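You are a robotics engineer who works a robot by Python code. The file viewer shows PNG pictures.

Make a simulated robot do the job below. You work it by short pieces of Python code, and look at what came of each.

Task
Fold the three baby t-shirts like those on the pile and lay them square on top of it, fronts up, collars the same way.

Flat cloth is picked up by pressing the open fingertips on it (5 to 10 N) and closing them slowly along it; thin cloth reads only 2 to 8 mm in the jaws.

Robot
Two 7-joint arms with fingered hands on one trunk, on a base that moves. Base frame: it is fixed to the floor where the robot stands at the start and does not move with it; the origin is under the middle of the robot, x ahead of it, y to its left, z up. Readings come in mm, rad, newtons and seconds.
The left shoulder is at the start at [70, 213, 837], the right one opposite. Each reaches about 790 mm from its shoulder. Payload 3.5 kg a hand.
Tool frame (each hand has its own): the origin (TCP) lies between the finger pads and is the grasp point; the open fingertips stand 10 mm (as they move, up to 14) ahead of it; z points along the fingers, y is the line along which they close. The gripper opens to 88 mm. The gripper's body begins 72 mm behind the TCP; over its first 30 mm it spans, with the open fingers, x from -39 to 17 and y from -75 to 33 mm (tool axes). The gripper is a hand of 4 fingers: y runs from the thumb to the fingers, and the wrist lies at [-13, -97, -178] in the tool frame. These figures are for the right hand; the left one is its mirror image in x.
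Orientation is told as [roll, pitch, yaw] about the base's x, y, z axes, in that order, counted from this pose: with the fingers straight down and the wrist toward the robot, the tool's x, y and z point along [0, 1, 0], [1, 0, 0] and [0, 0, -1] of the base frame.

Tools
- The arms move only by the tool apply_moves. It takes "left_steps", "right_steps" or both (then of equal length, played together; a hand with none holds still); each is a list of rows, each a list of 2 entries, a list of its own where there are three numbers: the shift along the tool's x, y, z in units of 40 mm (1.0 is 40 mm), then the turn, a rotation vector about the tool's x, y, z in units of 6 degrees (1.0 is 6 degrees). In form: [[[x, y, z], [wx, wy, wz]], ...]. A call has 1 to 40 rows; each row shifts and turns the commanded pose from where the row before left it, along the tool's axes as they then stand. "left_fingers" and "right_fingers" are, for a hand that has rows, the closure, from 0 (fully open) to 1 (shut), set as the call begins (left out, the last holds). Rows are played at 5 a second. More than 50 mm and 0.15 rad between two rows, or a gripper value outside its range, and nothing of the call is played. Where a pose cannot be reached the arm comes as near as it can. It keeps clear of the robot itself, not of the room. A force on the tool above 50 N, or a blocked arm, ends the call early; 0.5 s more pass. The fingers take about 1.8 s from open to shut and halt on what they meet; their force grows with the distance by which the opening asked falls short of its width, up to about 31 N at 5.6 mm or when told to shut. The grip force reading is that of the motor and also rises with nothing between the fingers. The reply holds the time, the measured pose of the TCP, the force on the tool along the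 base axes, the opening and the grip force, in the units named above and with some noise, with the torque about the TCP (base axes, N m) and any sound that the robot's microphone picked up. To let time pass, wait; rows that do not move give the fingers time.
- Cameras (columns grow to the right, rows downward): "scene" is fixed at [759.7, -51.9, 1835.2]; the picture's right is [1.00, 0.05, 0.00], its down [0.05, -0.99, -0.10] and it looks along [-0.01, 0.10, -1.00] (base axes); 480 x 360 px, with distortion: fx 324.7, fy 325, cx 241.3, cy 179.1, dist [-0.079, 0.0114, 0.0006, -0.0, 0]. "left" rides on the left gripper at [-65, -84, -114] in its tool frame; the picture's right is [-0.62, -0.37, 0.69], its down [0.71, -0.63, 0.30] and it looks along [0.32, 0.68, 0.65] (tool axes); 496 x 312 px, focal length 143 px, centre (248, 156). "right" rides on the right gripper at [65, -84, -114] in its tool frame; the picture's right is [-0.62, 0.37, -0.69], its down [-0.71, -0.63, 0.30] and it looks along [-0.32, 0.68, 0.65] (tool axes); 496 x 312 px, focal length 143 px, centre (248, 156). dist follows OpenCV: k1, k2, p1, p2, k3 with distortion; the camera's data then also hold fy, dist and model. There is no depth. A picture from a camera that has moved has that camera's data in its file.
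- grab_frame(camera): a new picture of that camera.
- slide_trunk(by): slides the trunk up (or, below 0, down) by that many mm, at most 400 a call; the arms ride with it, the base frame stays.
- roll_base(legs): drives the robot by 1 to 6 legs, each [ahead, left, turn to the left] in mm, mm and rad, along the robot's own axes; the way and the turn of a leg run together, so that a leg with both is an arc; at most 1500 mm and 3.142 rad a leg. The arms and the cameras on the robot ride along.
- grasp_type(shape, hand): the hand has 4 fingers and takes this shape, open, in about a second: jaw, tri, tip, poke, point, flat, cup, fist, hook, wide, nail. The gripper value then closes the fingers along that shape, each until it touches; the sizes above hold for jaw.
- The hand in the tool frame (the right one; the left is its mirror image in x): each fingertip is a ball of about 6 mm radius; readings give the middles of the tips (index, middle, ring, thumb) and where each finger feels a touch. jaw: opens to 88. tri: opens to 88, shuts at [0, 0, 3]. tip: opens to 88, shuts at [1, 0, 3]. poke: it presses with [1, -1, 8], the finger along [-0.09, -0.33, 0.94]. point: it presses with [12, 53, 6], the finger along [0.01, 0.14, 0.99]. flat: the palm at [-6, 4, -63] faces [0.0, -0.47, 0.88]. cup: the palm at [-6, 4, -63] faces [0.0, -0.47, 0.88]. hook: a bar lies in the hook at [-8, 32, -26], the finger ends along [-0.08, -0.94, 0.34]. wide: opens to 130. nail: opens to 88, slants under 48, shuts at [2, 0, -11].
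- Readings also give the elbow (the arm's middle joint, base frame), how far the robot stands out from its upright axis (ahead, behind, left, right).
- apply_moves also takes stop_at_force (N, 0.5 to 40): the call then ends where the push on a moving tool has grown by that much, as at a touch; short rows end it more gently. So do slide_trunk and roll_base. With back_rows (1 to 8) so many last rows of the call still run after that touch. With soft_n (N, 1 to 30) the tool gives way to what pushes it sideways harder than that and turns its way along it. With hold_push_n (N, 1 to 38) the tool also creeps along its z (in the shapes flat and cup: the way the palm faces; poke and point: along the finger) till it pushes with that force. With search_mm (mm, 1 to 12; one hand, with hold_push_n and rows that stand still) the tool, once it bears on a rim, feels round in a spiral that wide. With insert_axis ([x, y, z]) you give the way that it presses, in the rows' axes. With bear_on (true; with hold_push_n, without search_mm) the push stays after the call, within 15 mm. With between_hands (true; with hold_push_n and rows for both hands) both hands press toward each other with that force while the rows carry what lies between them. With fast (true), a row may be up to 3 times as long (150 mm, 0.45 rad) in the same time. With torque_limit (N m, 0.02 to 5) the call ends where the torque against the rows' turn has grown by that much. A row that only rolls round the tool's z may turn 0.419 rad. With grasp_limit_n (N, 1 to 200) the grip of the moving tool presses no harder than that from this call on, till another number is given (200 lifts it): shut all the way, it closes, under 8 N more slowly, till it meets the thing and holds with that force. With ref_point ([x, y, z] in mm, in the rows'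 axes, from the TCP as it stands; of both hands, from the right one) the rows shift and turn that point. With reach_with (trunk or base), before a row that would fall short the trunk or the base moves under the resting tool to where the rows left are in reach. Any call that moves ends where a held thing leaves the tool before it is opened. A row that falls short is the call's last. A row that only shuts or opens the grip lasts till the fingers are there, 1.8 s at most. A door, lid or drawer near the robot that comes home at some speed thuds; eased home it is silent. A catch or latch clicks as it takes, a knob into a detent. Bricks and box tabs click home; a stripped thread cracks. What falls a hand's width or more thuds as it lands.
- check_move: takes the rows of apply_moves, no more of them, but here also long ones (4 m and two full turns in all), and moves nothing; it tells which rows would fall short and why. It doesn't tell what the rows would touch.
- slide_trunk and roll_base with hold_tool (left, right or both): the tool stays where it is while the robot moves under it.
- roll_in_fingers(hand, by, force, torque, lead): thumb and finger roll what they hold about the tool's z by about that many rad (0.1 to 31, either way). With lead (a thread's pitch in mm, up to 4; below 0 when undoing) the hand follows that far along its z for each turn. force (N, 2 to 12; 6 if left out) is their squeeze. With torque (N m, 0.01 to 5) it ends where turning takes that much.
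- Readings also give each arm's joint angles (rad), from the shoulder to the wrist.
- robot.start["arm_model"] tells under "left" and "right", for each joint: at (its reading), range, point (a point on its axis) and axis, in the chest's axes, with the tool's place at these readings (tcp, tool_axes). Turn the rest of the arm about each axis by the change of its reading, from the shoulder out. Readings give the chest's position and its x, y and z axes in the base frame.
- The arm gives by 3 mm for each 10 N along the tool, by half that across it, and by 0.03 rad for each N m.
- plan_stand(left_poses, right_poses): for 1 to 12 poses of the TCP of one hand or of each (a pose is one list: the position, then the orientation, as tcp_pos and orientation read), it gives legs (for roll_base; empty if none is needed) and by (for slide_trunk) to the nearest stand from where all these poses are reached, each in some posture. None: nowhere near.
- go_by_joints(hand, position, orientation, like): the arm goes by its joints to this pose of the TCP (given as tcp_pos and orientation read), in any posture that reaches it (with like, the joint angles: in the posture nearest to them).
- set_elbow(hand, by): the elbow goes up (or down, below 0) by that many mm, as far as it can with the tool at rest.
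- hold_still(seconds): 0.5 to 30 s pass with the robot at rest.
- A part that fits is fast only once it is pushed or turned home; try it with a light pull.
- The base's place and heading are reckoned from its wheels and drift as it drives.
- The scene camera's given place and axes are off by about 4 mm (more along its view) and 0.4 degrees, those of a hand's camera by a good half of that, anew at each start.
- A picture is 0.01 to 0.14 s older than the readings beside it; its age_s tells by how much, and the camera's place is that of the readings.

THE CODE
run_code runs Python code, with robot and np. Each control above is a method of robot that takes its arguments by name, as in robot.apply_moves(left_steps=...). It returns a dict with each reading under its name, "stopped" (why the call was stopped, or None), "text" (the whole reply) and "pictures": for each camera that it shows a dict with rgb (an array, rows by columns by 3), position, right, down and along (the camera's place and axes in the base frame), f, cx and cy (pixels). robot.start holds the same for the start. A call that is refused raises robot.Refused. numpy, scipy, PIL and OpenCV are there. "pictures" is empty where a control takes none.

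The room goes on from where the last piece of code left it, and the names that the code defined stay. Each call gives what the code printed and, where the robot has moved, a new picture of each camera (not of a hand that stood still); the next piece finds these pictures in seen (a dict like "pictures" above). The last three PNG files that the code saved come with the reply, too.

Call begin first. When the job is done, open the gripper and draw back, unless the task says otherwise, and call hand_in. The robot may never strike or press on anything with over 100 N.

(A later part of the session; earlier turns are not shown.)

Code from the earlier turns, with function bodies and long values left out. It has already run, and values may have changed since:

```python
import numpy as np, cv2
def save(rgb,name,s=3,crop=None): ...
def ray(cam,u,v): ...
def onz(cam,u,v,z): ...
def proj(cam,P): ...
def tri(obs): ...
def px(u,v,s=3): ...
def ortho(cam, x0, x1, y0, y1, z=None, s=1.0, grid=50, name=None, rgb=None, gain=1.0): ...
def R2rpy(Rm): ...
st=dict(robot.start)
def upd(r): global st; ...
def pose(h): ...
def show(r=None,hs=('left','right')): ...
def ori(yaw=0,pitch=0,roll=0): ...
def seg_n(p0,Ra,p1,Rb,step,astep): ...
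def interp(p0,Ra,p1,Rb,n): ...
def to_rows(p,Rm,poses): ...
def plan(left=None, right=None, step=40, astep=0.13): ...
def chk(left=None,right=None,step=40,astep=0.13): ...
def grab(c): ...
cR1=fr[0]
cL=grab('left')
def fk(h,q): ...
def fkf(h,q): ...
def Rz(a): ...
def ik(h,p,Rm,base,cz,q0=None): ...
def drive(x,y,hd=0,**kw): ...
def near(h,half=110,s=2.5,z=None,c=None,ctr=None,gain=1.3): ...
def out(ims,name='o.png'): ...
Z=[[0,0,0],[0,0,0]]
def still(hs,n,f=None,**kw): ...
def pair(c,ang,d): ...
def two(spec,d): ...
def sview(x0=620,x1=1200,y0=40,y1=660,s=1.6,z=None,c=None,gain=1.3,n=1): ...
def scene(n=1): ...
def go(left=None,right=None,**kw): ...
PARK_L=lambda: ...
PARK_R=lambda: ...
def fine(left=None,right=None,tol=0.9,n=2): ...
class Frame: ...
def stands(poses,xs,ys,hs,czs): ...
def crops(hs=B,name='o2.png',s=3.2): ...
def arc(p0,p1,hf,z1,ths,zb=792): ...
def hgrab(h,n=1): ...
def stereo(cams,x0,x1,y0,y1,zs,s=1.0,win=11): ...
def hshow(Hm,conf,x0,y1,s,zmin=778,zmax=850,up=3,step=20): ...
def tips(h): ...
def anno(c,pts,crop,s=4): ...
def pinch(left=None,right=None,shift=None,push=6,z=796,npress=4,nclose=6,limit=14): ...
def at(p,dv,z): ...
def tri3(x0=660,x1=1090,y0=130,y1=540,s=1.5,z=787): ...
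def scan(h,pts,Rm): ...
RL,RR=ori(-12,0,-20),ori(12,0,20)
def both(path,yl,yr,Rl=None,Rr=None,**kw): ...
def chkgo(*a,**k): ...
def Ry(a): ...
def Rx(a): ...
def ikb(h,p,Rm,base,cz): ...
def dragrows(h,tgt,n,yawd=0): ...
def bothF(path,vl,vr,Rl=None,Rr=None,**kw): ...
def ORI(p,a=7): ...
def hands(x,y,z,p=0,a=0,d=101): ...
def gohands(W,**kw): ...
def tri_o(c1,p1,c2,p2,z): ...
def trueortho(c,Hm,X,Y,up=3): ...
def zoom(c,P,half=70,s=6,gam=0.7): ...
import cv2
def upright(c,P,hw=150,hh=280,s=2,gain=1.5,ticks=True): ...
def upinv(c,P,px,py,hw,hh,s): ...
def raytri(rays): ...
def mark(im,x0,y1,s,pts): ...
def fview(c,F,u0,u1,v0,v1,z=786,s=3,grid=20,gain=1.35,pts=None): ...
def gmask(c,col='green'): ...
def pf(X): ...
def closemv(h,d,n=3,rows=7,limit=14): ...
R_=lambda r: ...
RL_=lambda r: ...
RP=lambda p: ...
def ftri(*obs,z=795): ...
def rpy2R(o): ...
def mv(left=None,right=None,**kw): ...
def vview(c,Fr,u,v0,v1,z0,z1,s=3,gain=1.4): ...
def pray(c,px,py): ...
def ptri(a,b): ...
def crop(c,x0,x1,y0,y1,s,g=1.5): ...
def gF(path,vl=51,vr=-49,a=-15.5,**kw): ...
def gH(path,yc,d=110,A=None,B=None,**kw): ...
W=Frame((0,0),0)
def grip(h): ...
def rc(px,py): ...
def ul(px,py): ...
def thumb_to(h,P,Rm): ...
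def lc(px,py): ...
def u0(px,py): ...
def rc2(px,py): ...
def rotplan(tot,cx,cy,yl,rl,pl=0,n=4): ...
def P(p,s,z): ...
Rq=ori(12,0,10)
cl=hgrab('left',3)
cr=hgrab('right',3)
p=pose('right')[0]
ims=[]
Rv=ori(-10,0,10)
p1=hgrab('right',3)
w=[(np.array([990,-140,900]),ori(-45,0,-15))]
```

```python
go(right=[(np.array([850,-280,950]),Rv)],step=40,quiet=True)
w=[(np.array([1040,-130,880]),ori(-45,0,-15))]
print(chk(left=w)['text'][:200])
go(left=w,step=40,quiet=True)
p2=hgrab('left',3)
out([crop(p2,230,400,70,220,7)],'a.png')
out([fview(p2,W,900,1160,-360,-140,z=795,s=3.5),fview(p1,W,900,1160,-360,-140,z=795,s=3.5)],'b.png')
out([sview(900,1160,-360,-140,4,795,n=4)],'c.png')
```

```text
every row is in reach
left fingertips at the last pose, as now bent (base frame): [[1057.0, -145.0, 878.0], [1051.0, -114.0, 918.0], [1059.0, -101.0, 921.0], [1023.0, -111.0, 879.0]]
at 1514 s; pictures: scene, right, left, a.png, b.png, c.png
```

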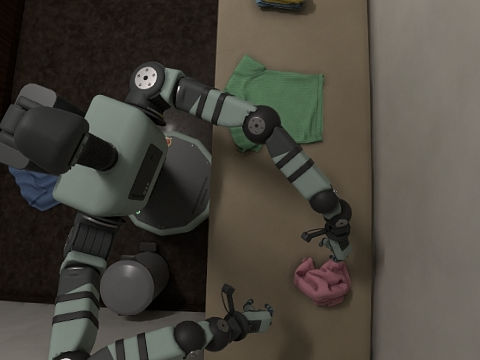

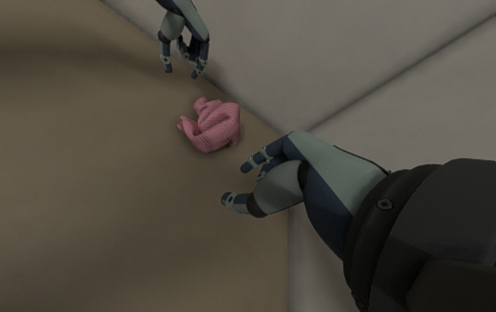

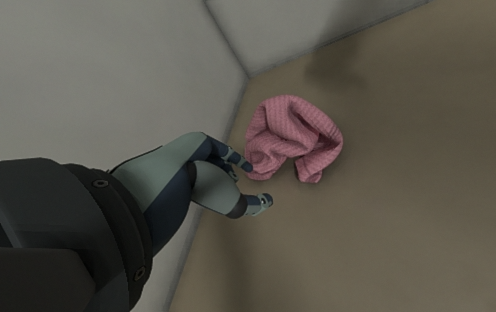

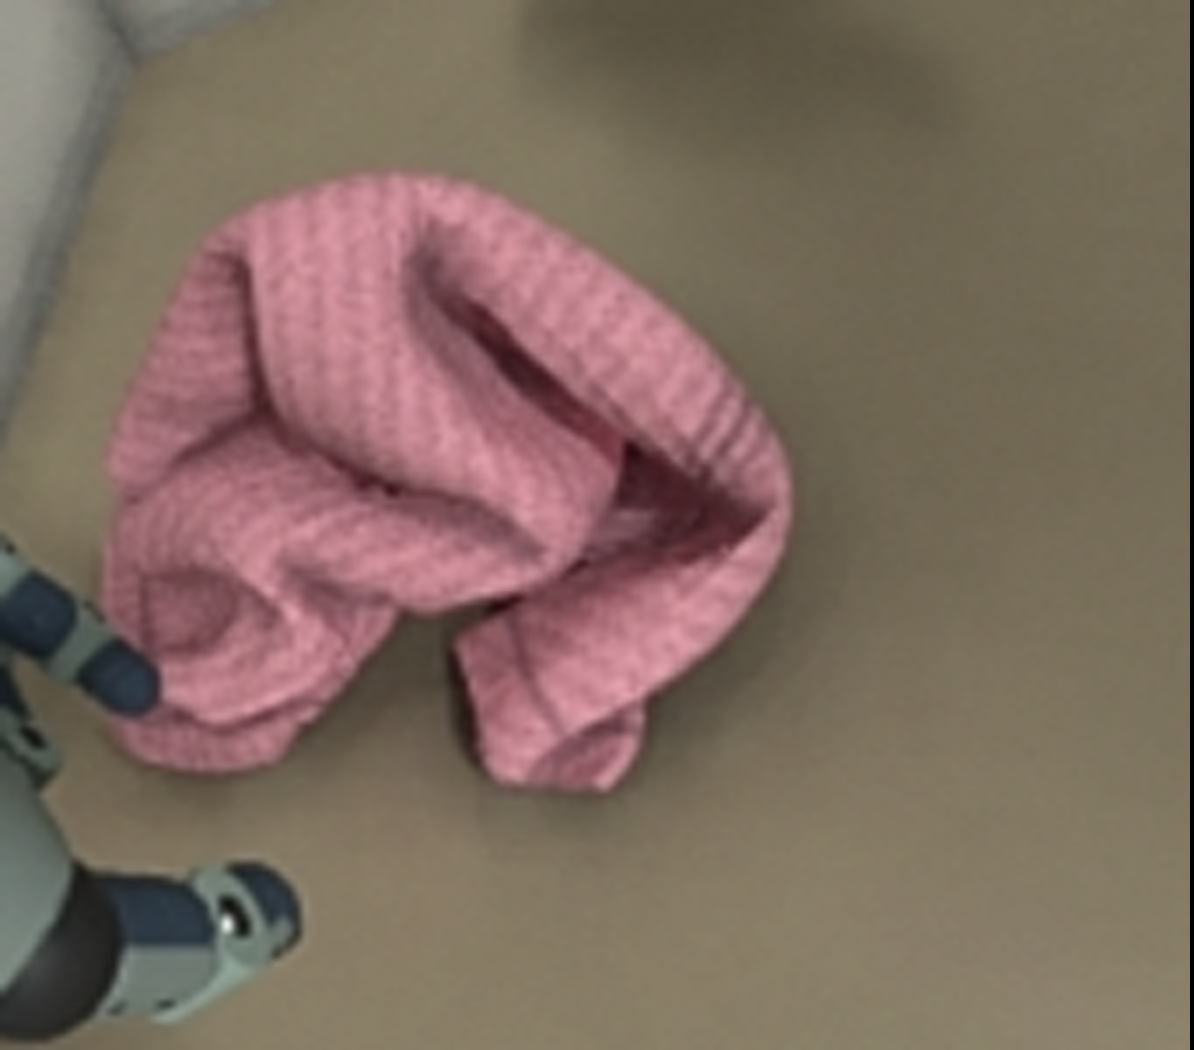

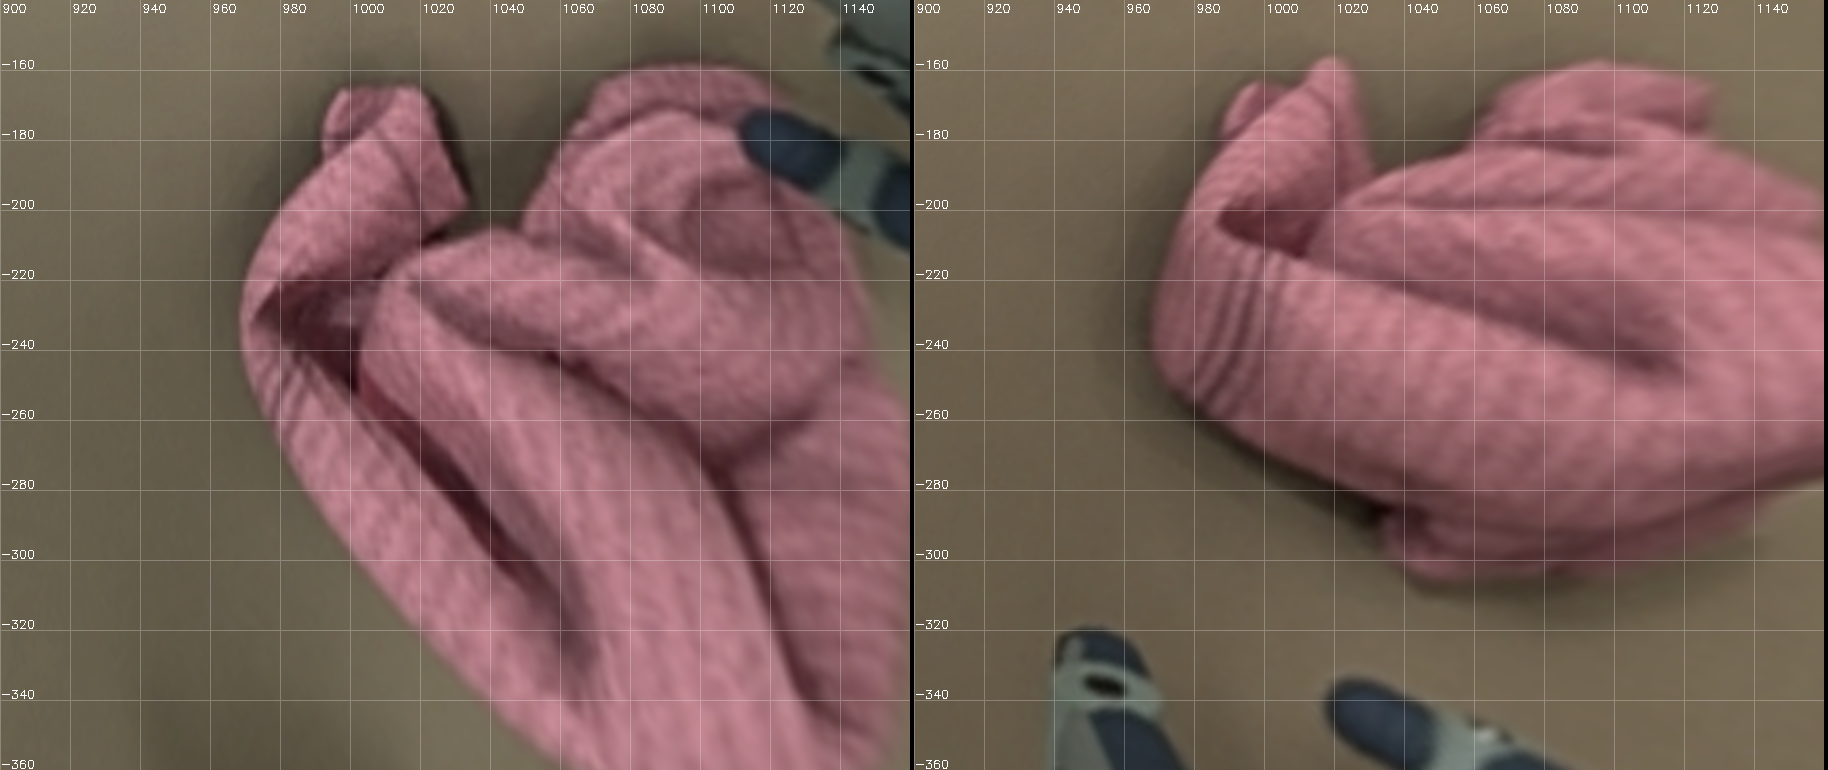

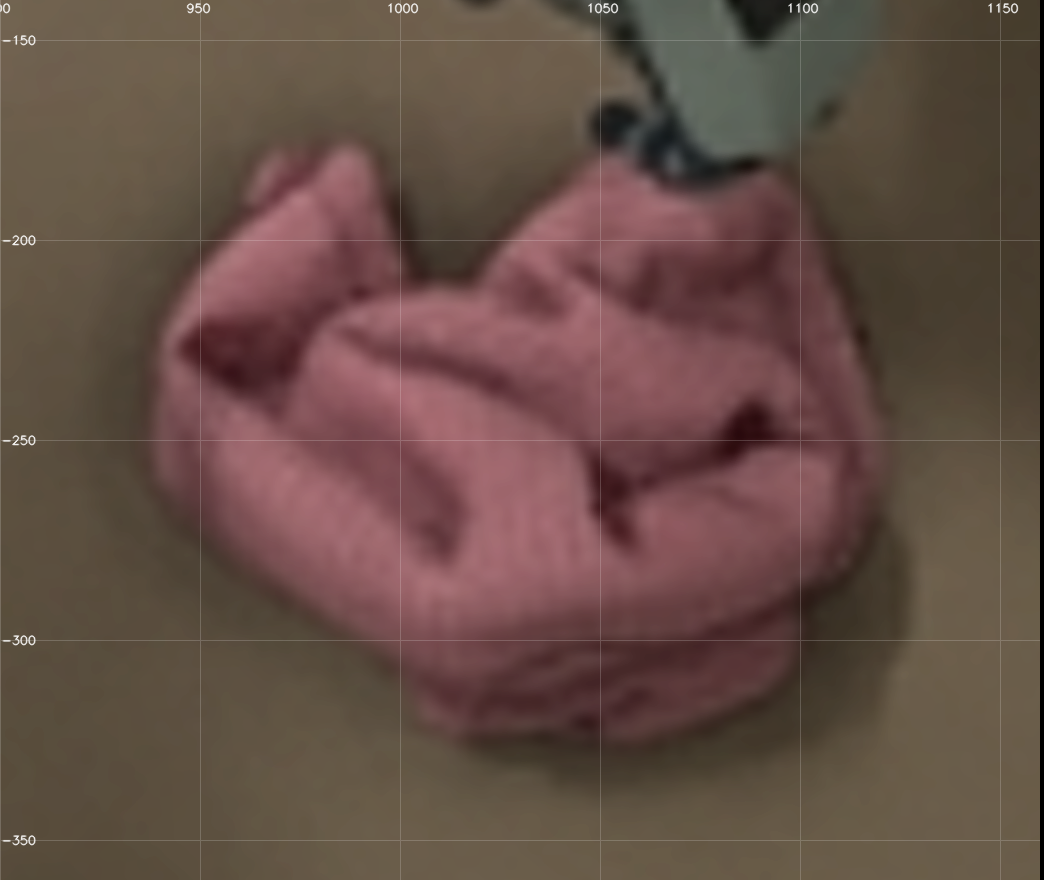

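```python
bx,by,bh=st['robot x, y, heading']
def rel(x,y,z): 
    bx,by,bh=st['robot x, y, heading']; return np.array([bx,by,0])+Rz(np.degrees(bh))@[x,y,z]
def relR(R_): return Rz(np.degrees(st['robot x, y, heading'][2]))@R_
go(left=[(rel(470,150,950),relR(RL))],right=[(rel(470,-150,950),relR(RR))],step=40,quiet=True)
drive(300,330,0)
go(left=[(np.array([720,400,850]),ori(-20,0,-25))],right=[(np.array([790,270,850]),ori(12,0,20))],step=35,quiet=True)
cl=hgrab('left',2); cr=hgrab('right',2)
out([fview(cl,W,640,860,230,420,z=786,s=4,pts=tips('left')),fview(cr,W,640,860,230,420,z=786,s=4,pts=tips('right'))],'a.png')
```

```text
base [299.3, 329.6, -0.0] None
at 1521 s; pictures: scene, right, left, a.png
```

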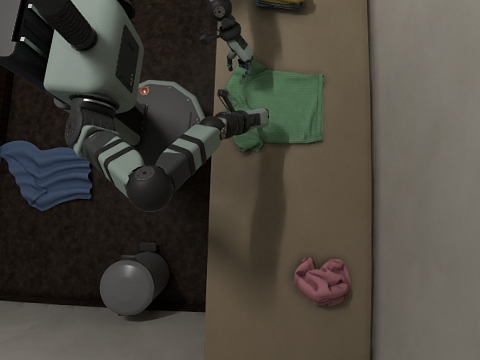

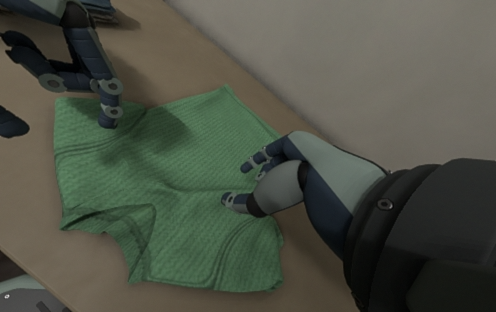

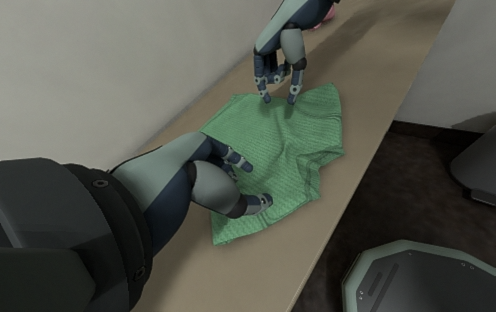

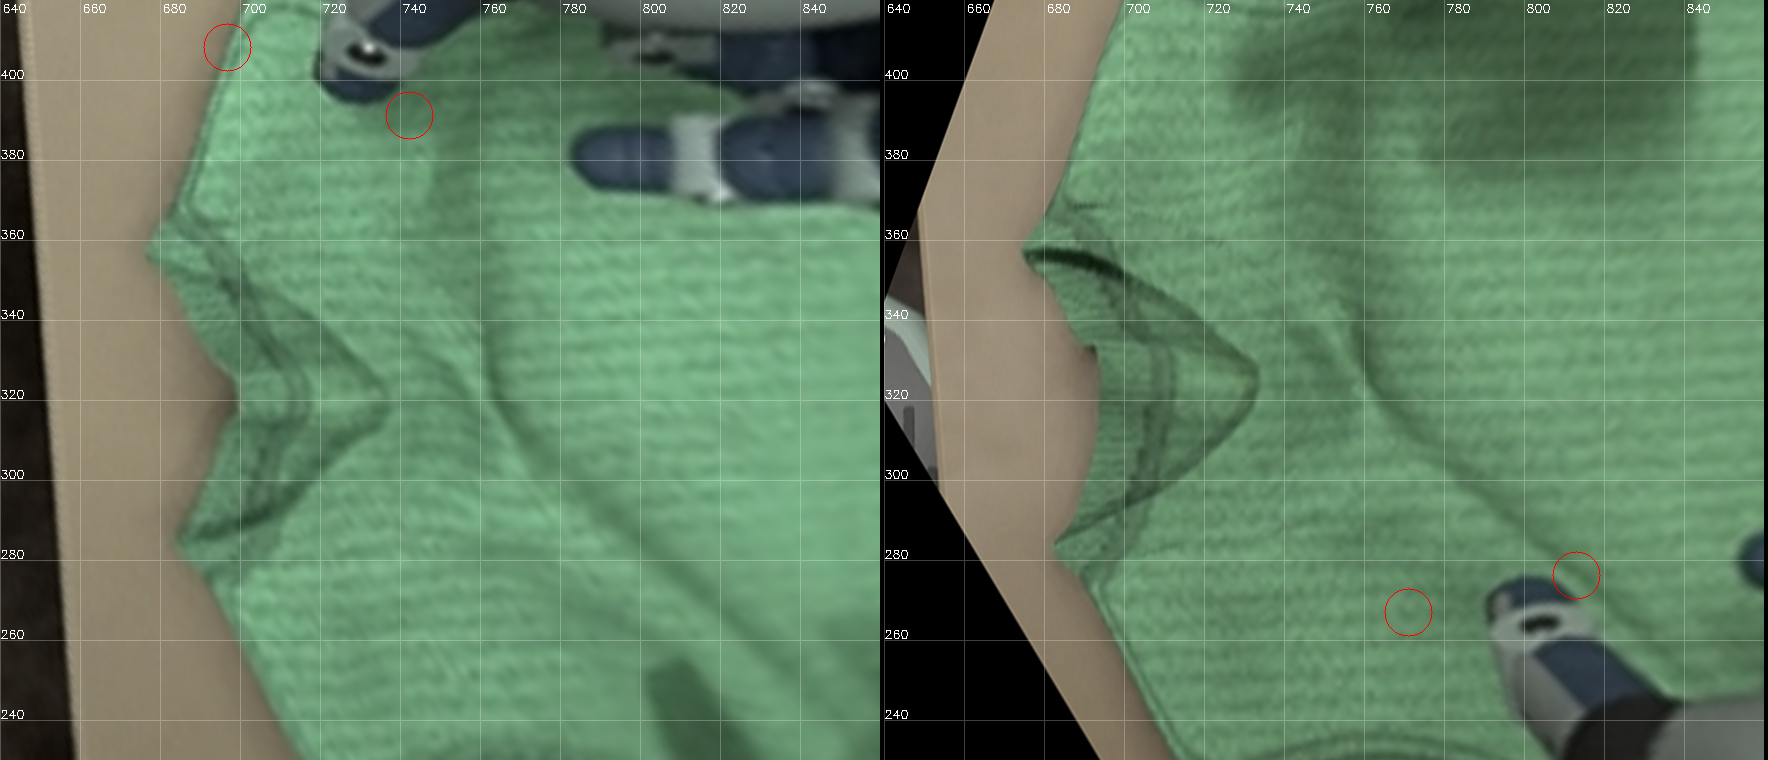

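```python
Rq=ori(5,0,10)
go(left=[(np.array([720,420,860]),ori(-20,0,-25))],right=[(np.array([735,322,825]),Rq)],step=30,quiet=True,rf=0.72)
print(tips('right'))
mv(right=[(np.array([733,322,797]),Rq)],step=12,quiet=True)
still(('right',),4,hold_push_n=2.5); show(hs=('right',))
still(('right',),8,f=0.3,hold_push_n=2.5); show(hs=('right',))
cl=hgrab('left',3); cr=hgrab('right',3)
out([fview(cl,W,660,800,260,390,z=786,s=6,grid=100),fview(cr,W,660,800,260,390,z=786,s=6,grid=100)],'a.png')
```

```text
[[752.01134379 325.28796776 823.36705174]
 [714.86423891 320.82016934 824.13606183]]
t 1525.4 stopped None base [299.3, 329.6, -0.002] chestz 1043.4
  right [733.4, 322.9, 792.9] [9.6 0.2 4.9] F [0.1, -0.4, 0.2] w 26.3 g 0.0
t 1528.0 stopped None base [299.3, 329.6, -0.002] chestz 1043.4
  right [732.6, 323.3, 790.5] [9.6 0.1 4.8] F [-0.4, -0.1, 2.2] w 62.0 g 0.1
at 1528 s; pictures: scene, right, left, a.png
```

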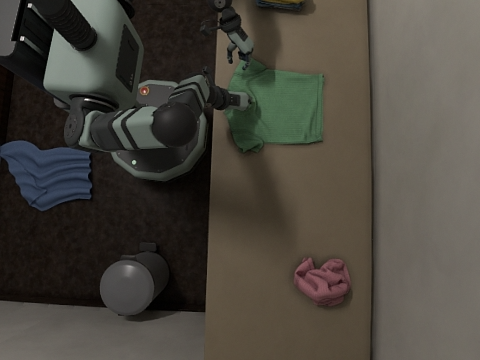

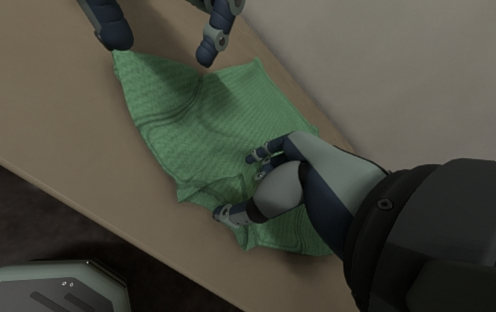

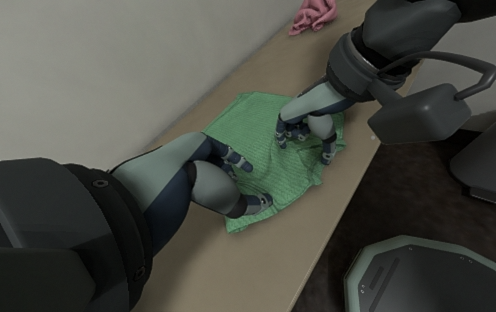

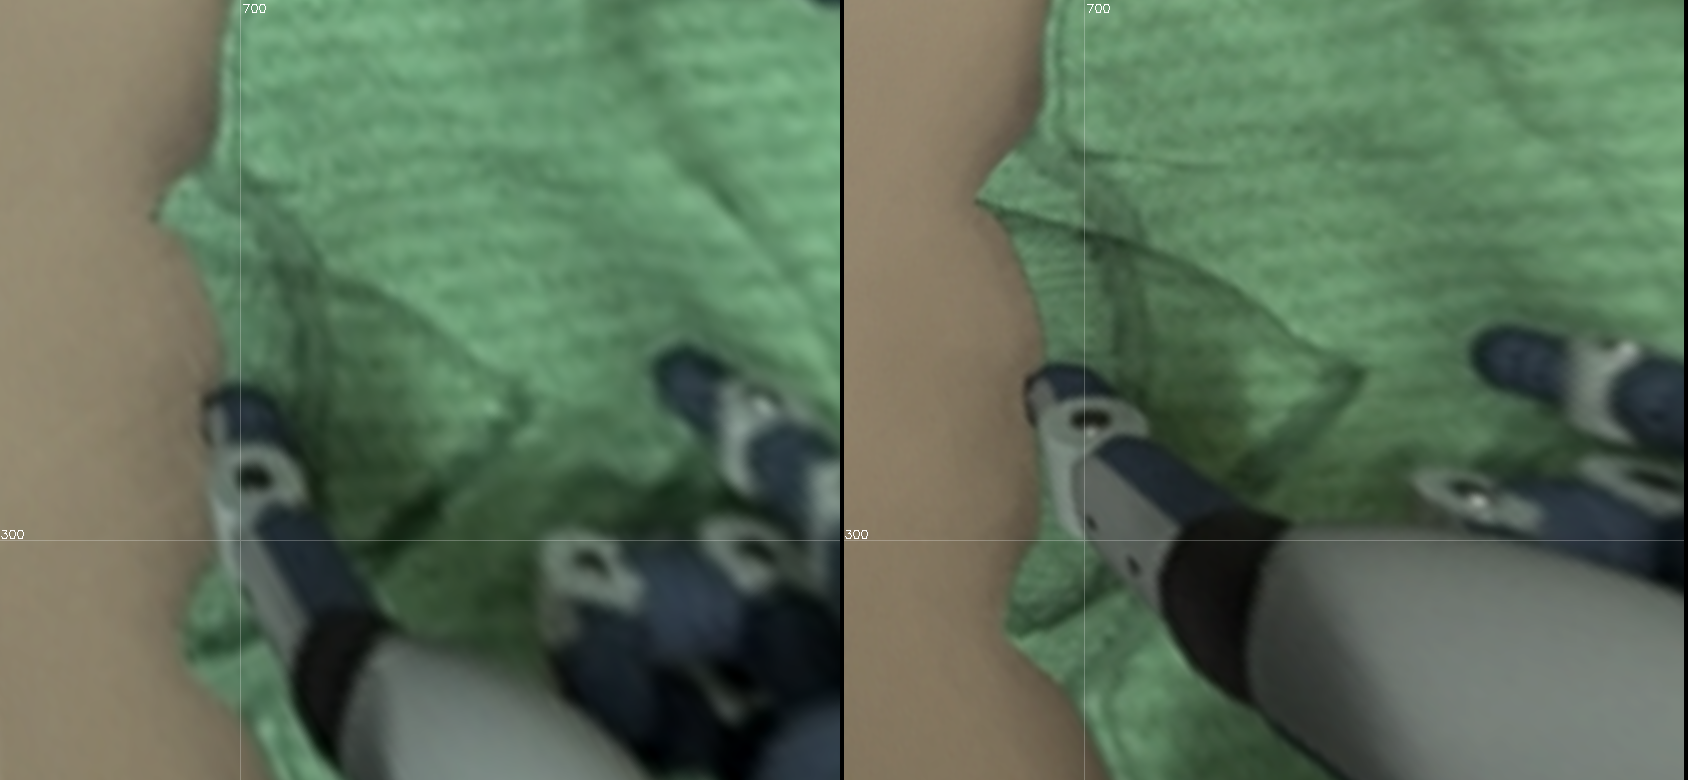

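```python
go(right=[(np.array([733,322,830]),Rq)],step=12,quiet=True)
go(right=[(np.array([790,300,815]),ori(10,-10,25))],step=25,quiet=True,rf=0.6)
cr=hgrab('right',6); print(cr['position'])
out([fview(cr,W,670,780,270,375,z=786,s=9,grid=100,gain=1.5)],'a.png')
out([crop(cr,70,250,170,312,7)],'b.png')
```

```text
[685.6 290.9 928.6]
at 1531 s; pictures: scene, right, a.png, b.png
```

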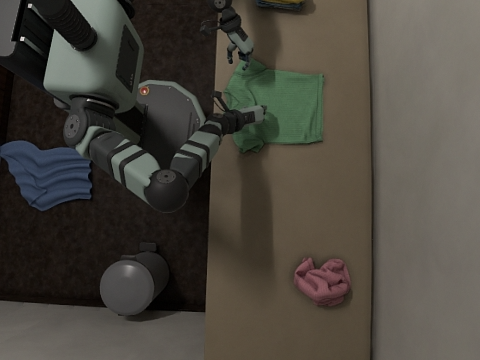

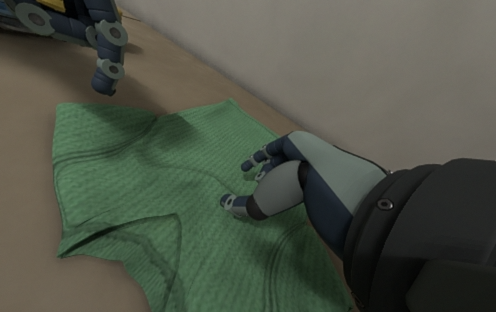

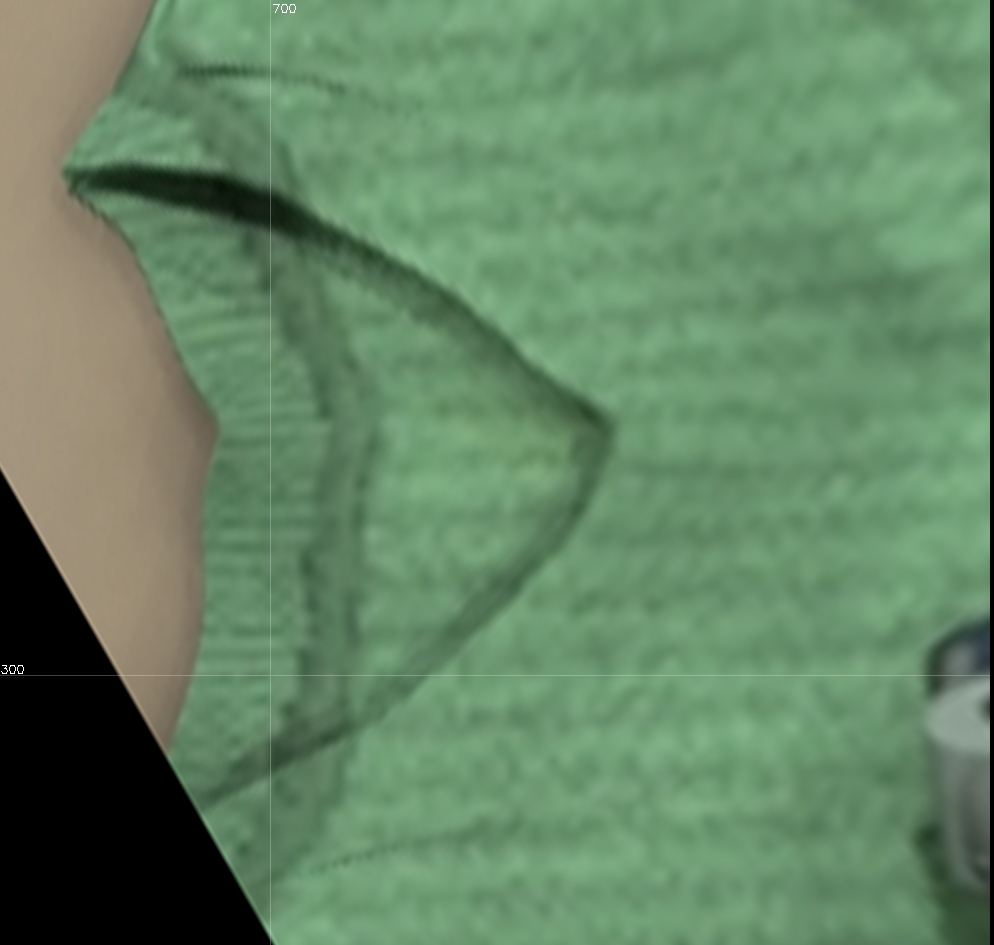

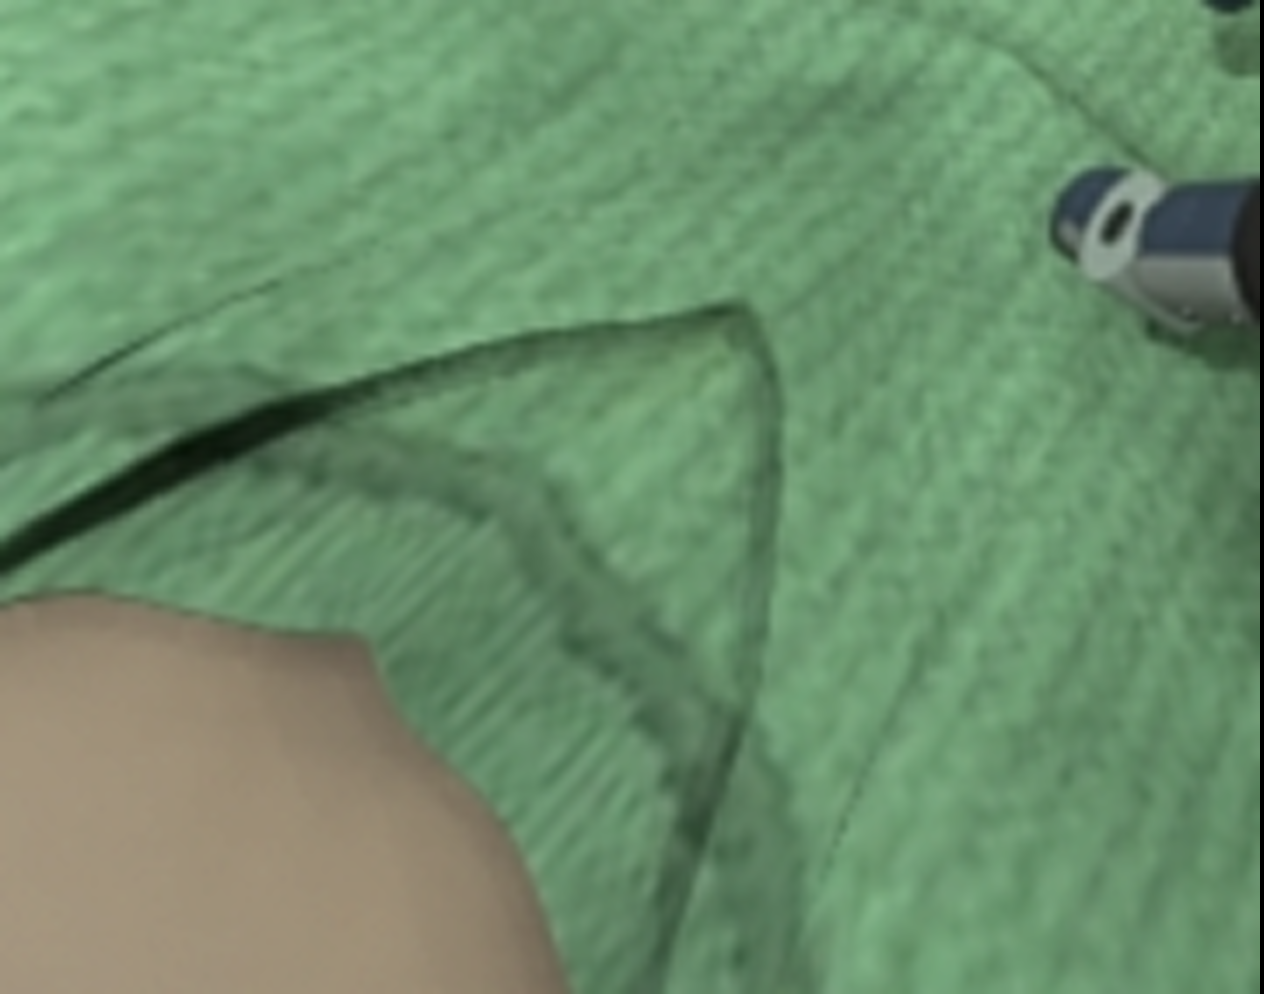

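```python
Rp_=ori(-10,0,-35); Rq=ori(10,0,30)
go(left=[(np.array([700,335,830]),Rp_)],right=[(np.array([756,316,820]),Rq)],step=25,quiet=True,lf=0.95,rf=0.95)
go(left=[(np.array([701,330,796]),Rp_)],right=[(np.array([754,318,799]),Rq)],step=12,quiet=True)
still(('left','right'),7,hold_push_n=3); show()
dt=pose('right')[1].T@np.array([32,0,0])/40/6
upd(robot.apply_moves(left_steps=[Z]*7,right_steps=[[[float(x) for x in dt],[0,0,0]]]*6+[Z],hold_push_n=3)); show()
cl=hgrab('left',4); cr=hgrab('right',4)
out([fview(cl,W,670,800,265,375,z=786,s=7,grid=100,gain=1.6),fview(cr,W,670,800,265,375,z=786,s=7,grid=100,gain=1.6)],'a.png')
out([crop(cr,70,270,130,312,6)],'b.png')
```

```text
t 1535.3 stopped None base [299.3, 329.6, -0.002] chestz 1038.5
  left [700.1, 324.9, 790.5] [-35.1   0.1  -9.9] F [0.1, 0.8, 3.7] w 3.9 g 0.0
  right [753.5, 321.3, 792.4] [30.3 -0.1 10. ] F [0.6, 0.0, 0.3] w 5.8 g 0.1
t 1537.2 stopped None base [299.3, 329.6, -0.002] chestz 1036.6
  left [700.3, 324.9, 790.4] [-35.1  -0.1  -9.8] F [0.9, 0.3, 3.8] w 4.5 g 0.2
  right [785.2, 323.7, 791.7] [30.4 -0.1 10.1] F [-1.3, 0.4, 3.1] w 4.9 g 0.1
at 1537 s; pictures: scene, right, left, a.png, b.png
```

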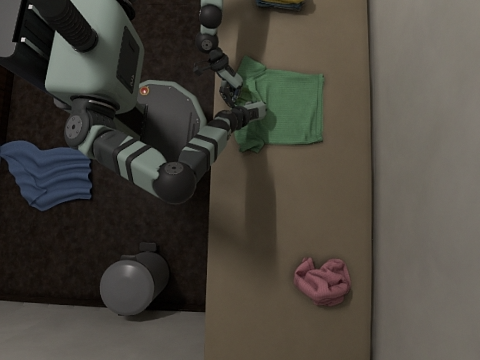

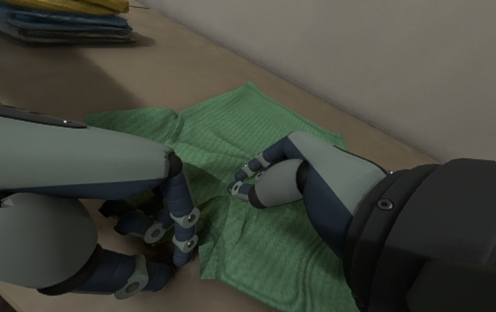

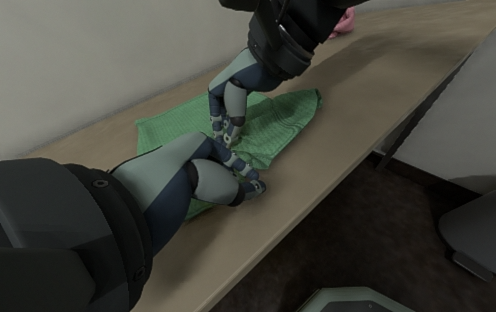

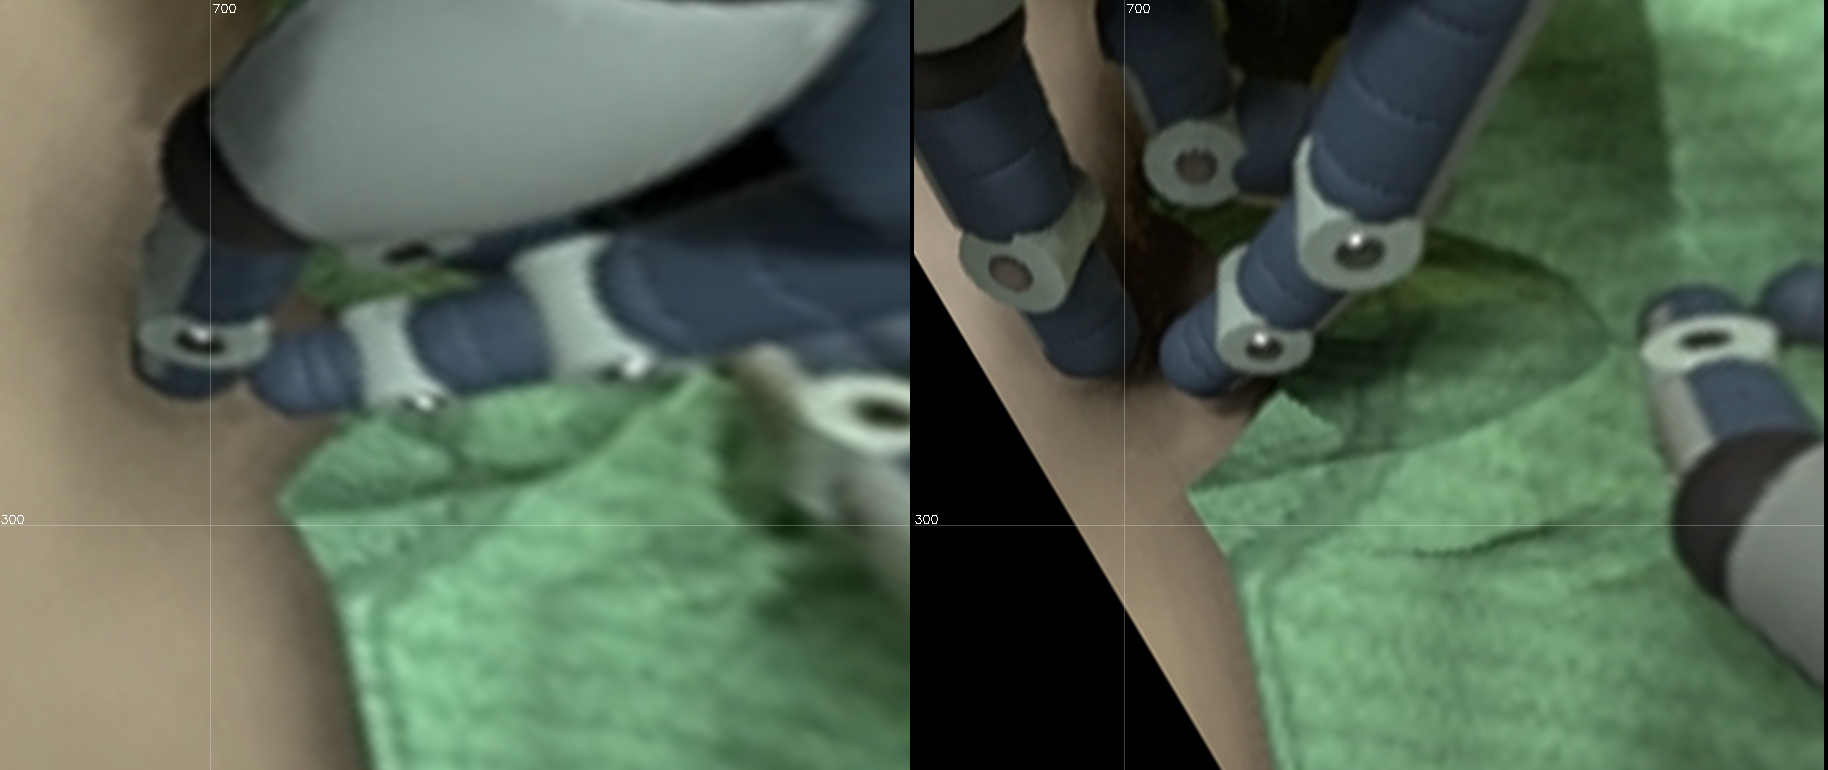

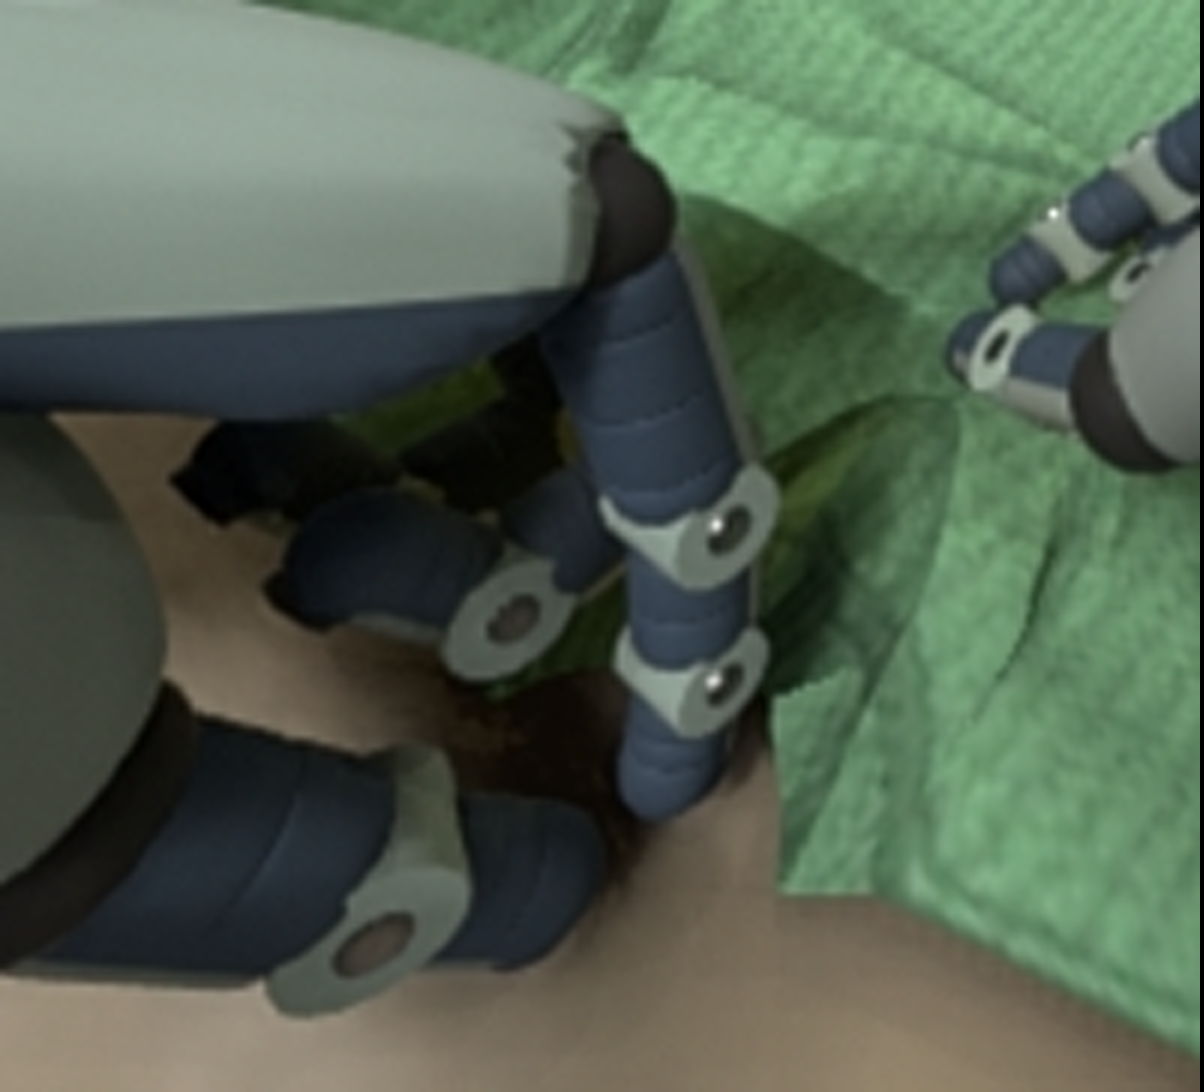

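```python
go(left=[(np.array([700,335,830]),Rp_),(np.array([720,440,870]),ori(-20,0,-25))],right=[(np.array([785,323,810]),Rq),(np.array([800,305,820]),ori(10,-10,25))],step=20,quiet=True)
cr=hgrab('right',4); print(cr['position'])
out([fview(cr,W,670,820,255,385,z=786,s=7,grid=10,gain=1.5)],'a.png')
```

```text
[696.2 298.6 932.4]
at 1540 s; pictures: scene, right, left, a.png
```

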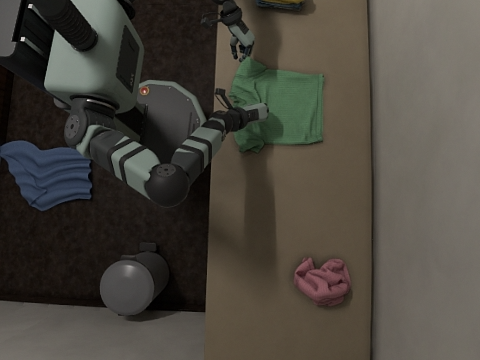

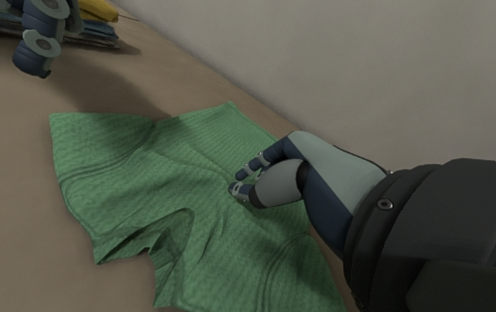

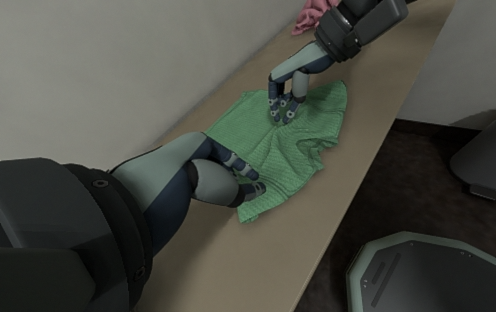

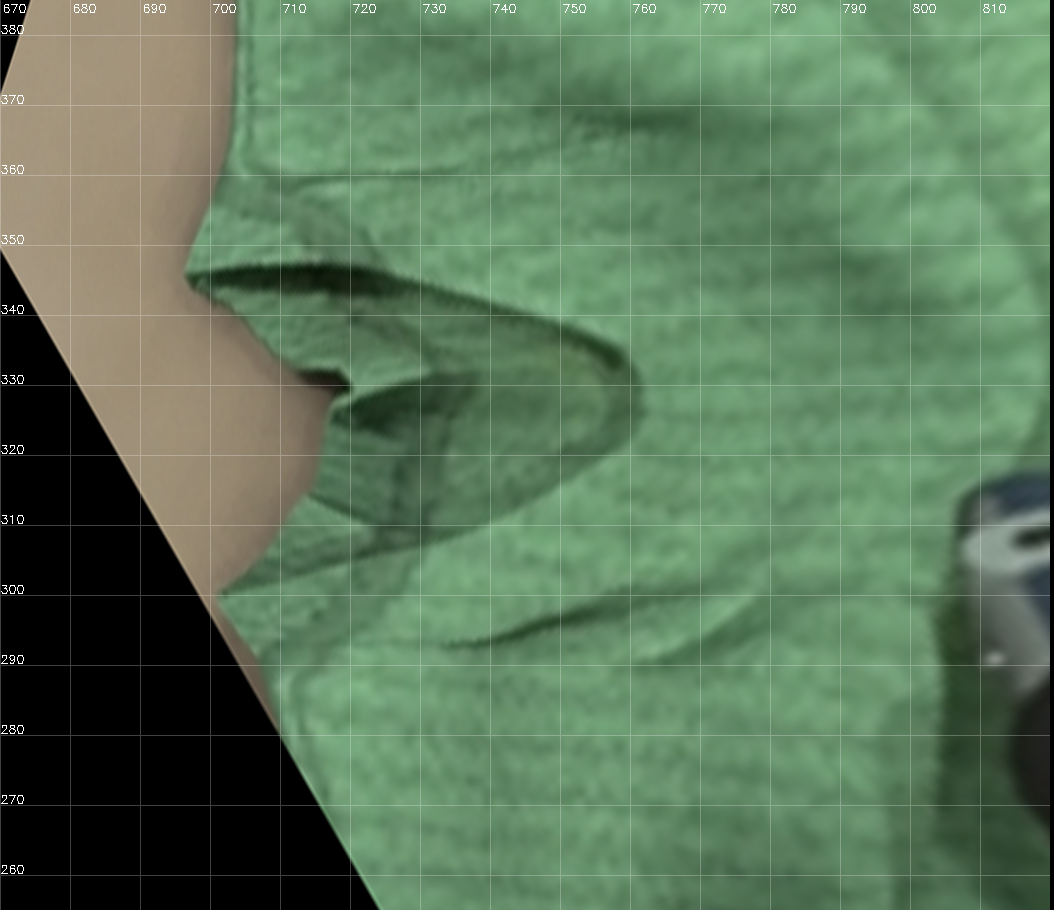

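```python
Rq=ori(3,-4,10)
go(right=[(np.array([758,325,820]),Rq)],step=25,quiet=True,rf=0.8)
print(tips('right'))
mv(right=[(np.array([758,326,796]),Rq)],step=12,quiet=True)
still(('right',),6,hold_push_n=6); show(hs=('right',))
still(('right',),9,f=0.25,hold_push_n=6); show(hs=('right',))
cl=hgrab('left',4); cr=hgrab('right',4)
out([fview(cl,W,680,820,265,385,z=786,s=6.5,grid=100,gain=1.7),fview(cr,W,680,820,265,385,z=786,s=6.5,grid=100,gain=1.7)],'a.png')
out([crop(cr,150,300,130,260,8)],'b.png')
```

```text
[[773.53410077 326.18520054 817.75033812]
 [744.13775005 324.79248885 817.18032146]]
t 1543.0 stopped None base [299.3, 329.5, -0.002] chestz 1040.7
  right [758.2, 326.5, 790.9] [10.  -4.1  3.3] F [-0.1, -0.9, 7.8] w 16.9 g 0.1
t 1546.0 stopped None base [299.3, 329.6, -0.002] chestz 1040.7
  right [757.8, 327.5, 791.4] [10.  -3.7  3.3] F [-1.0, -0.5, 7.4] w 39.2 g 1.2
at 1546 s; pictures: scene, right, a.png, b.png
```

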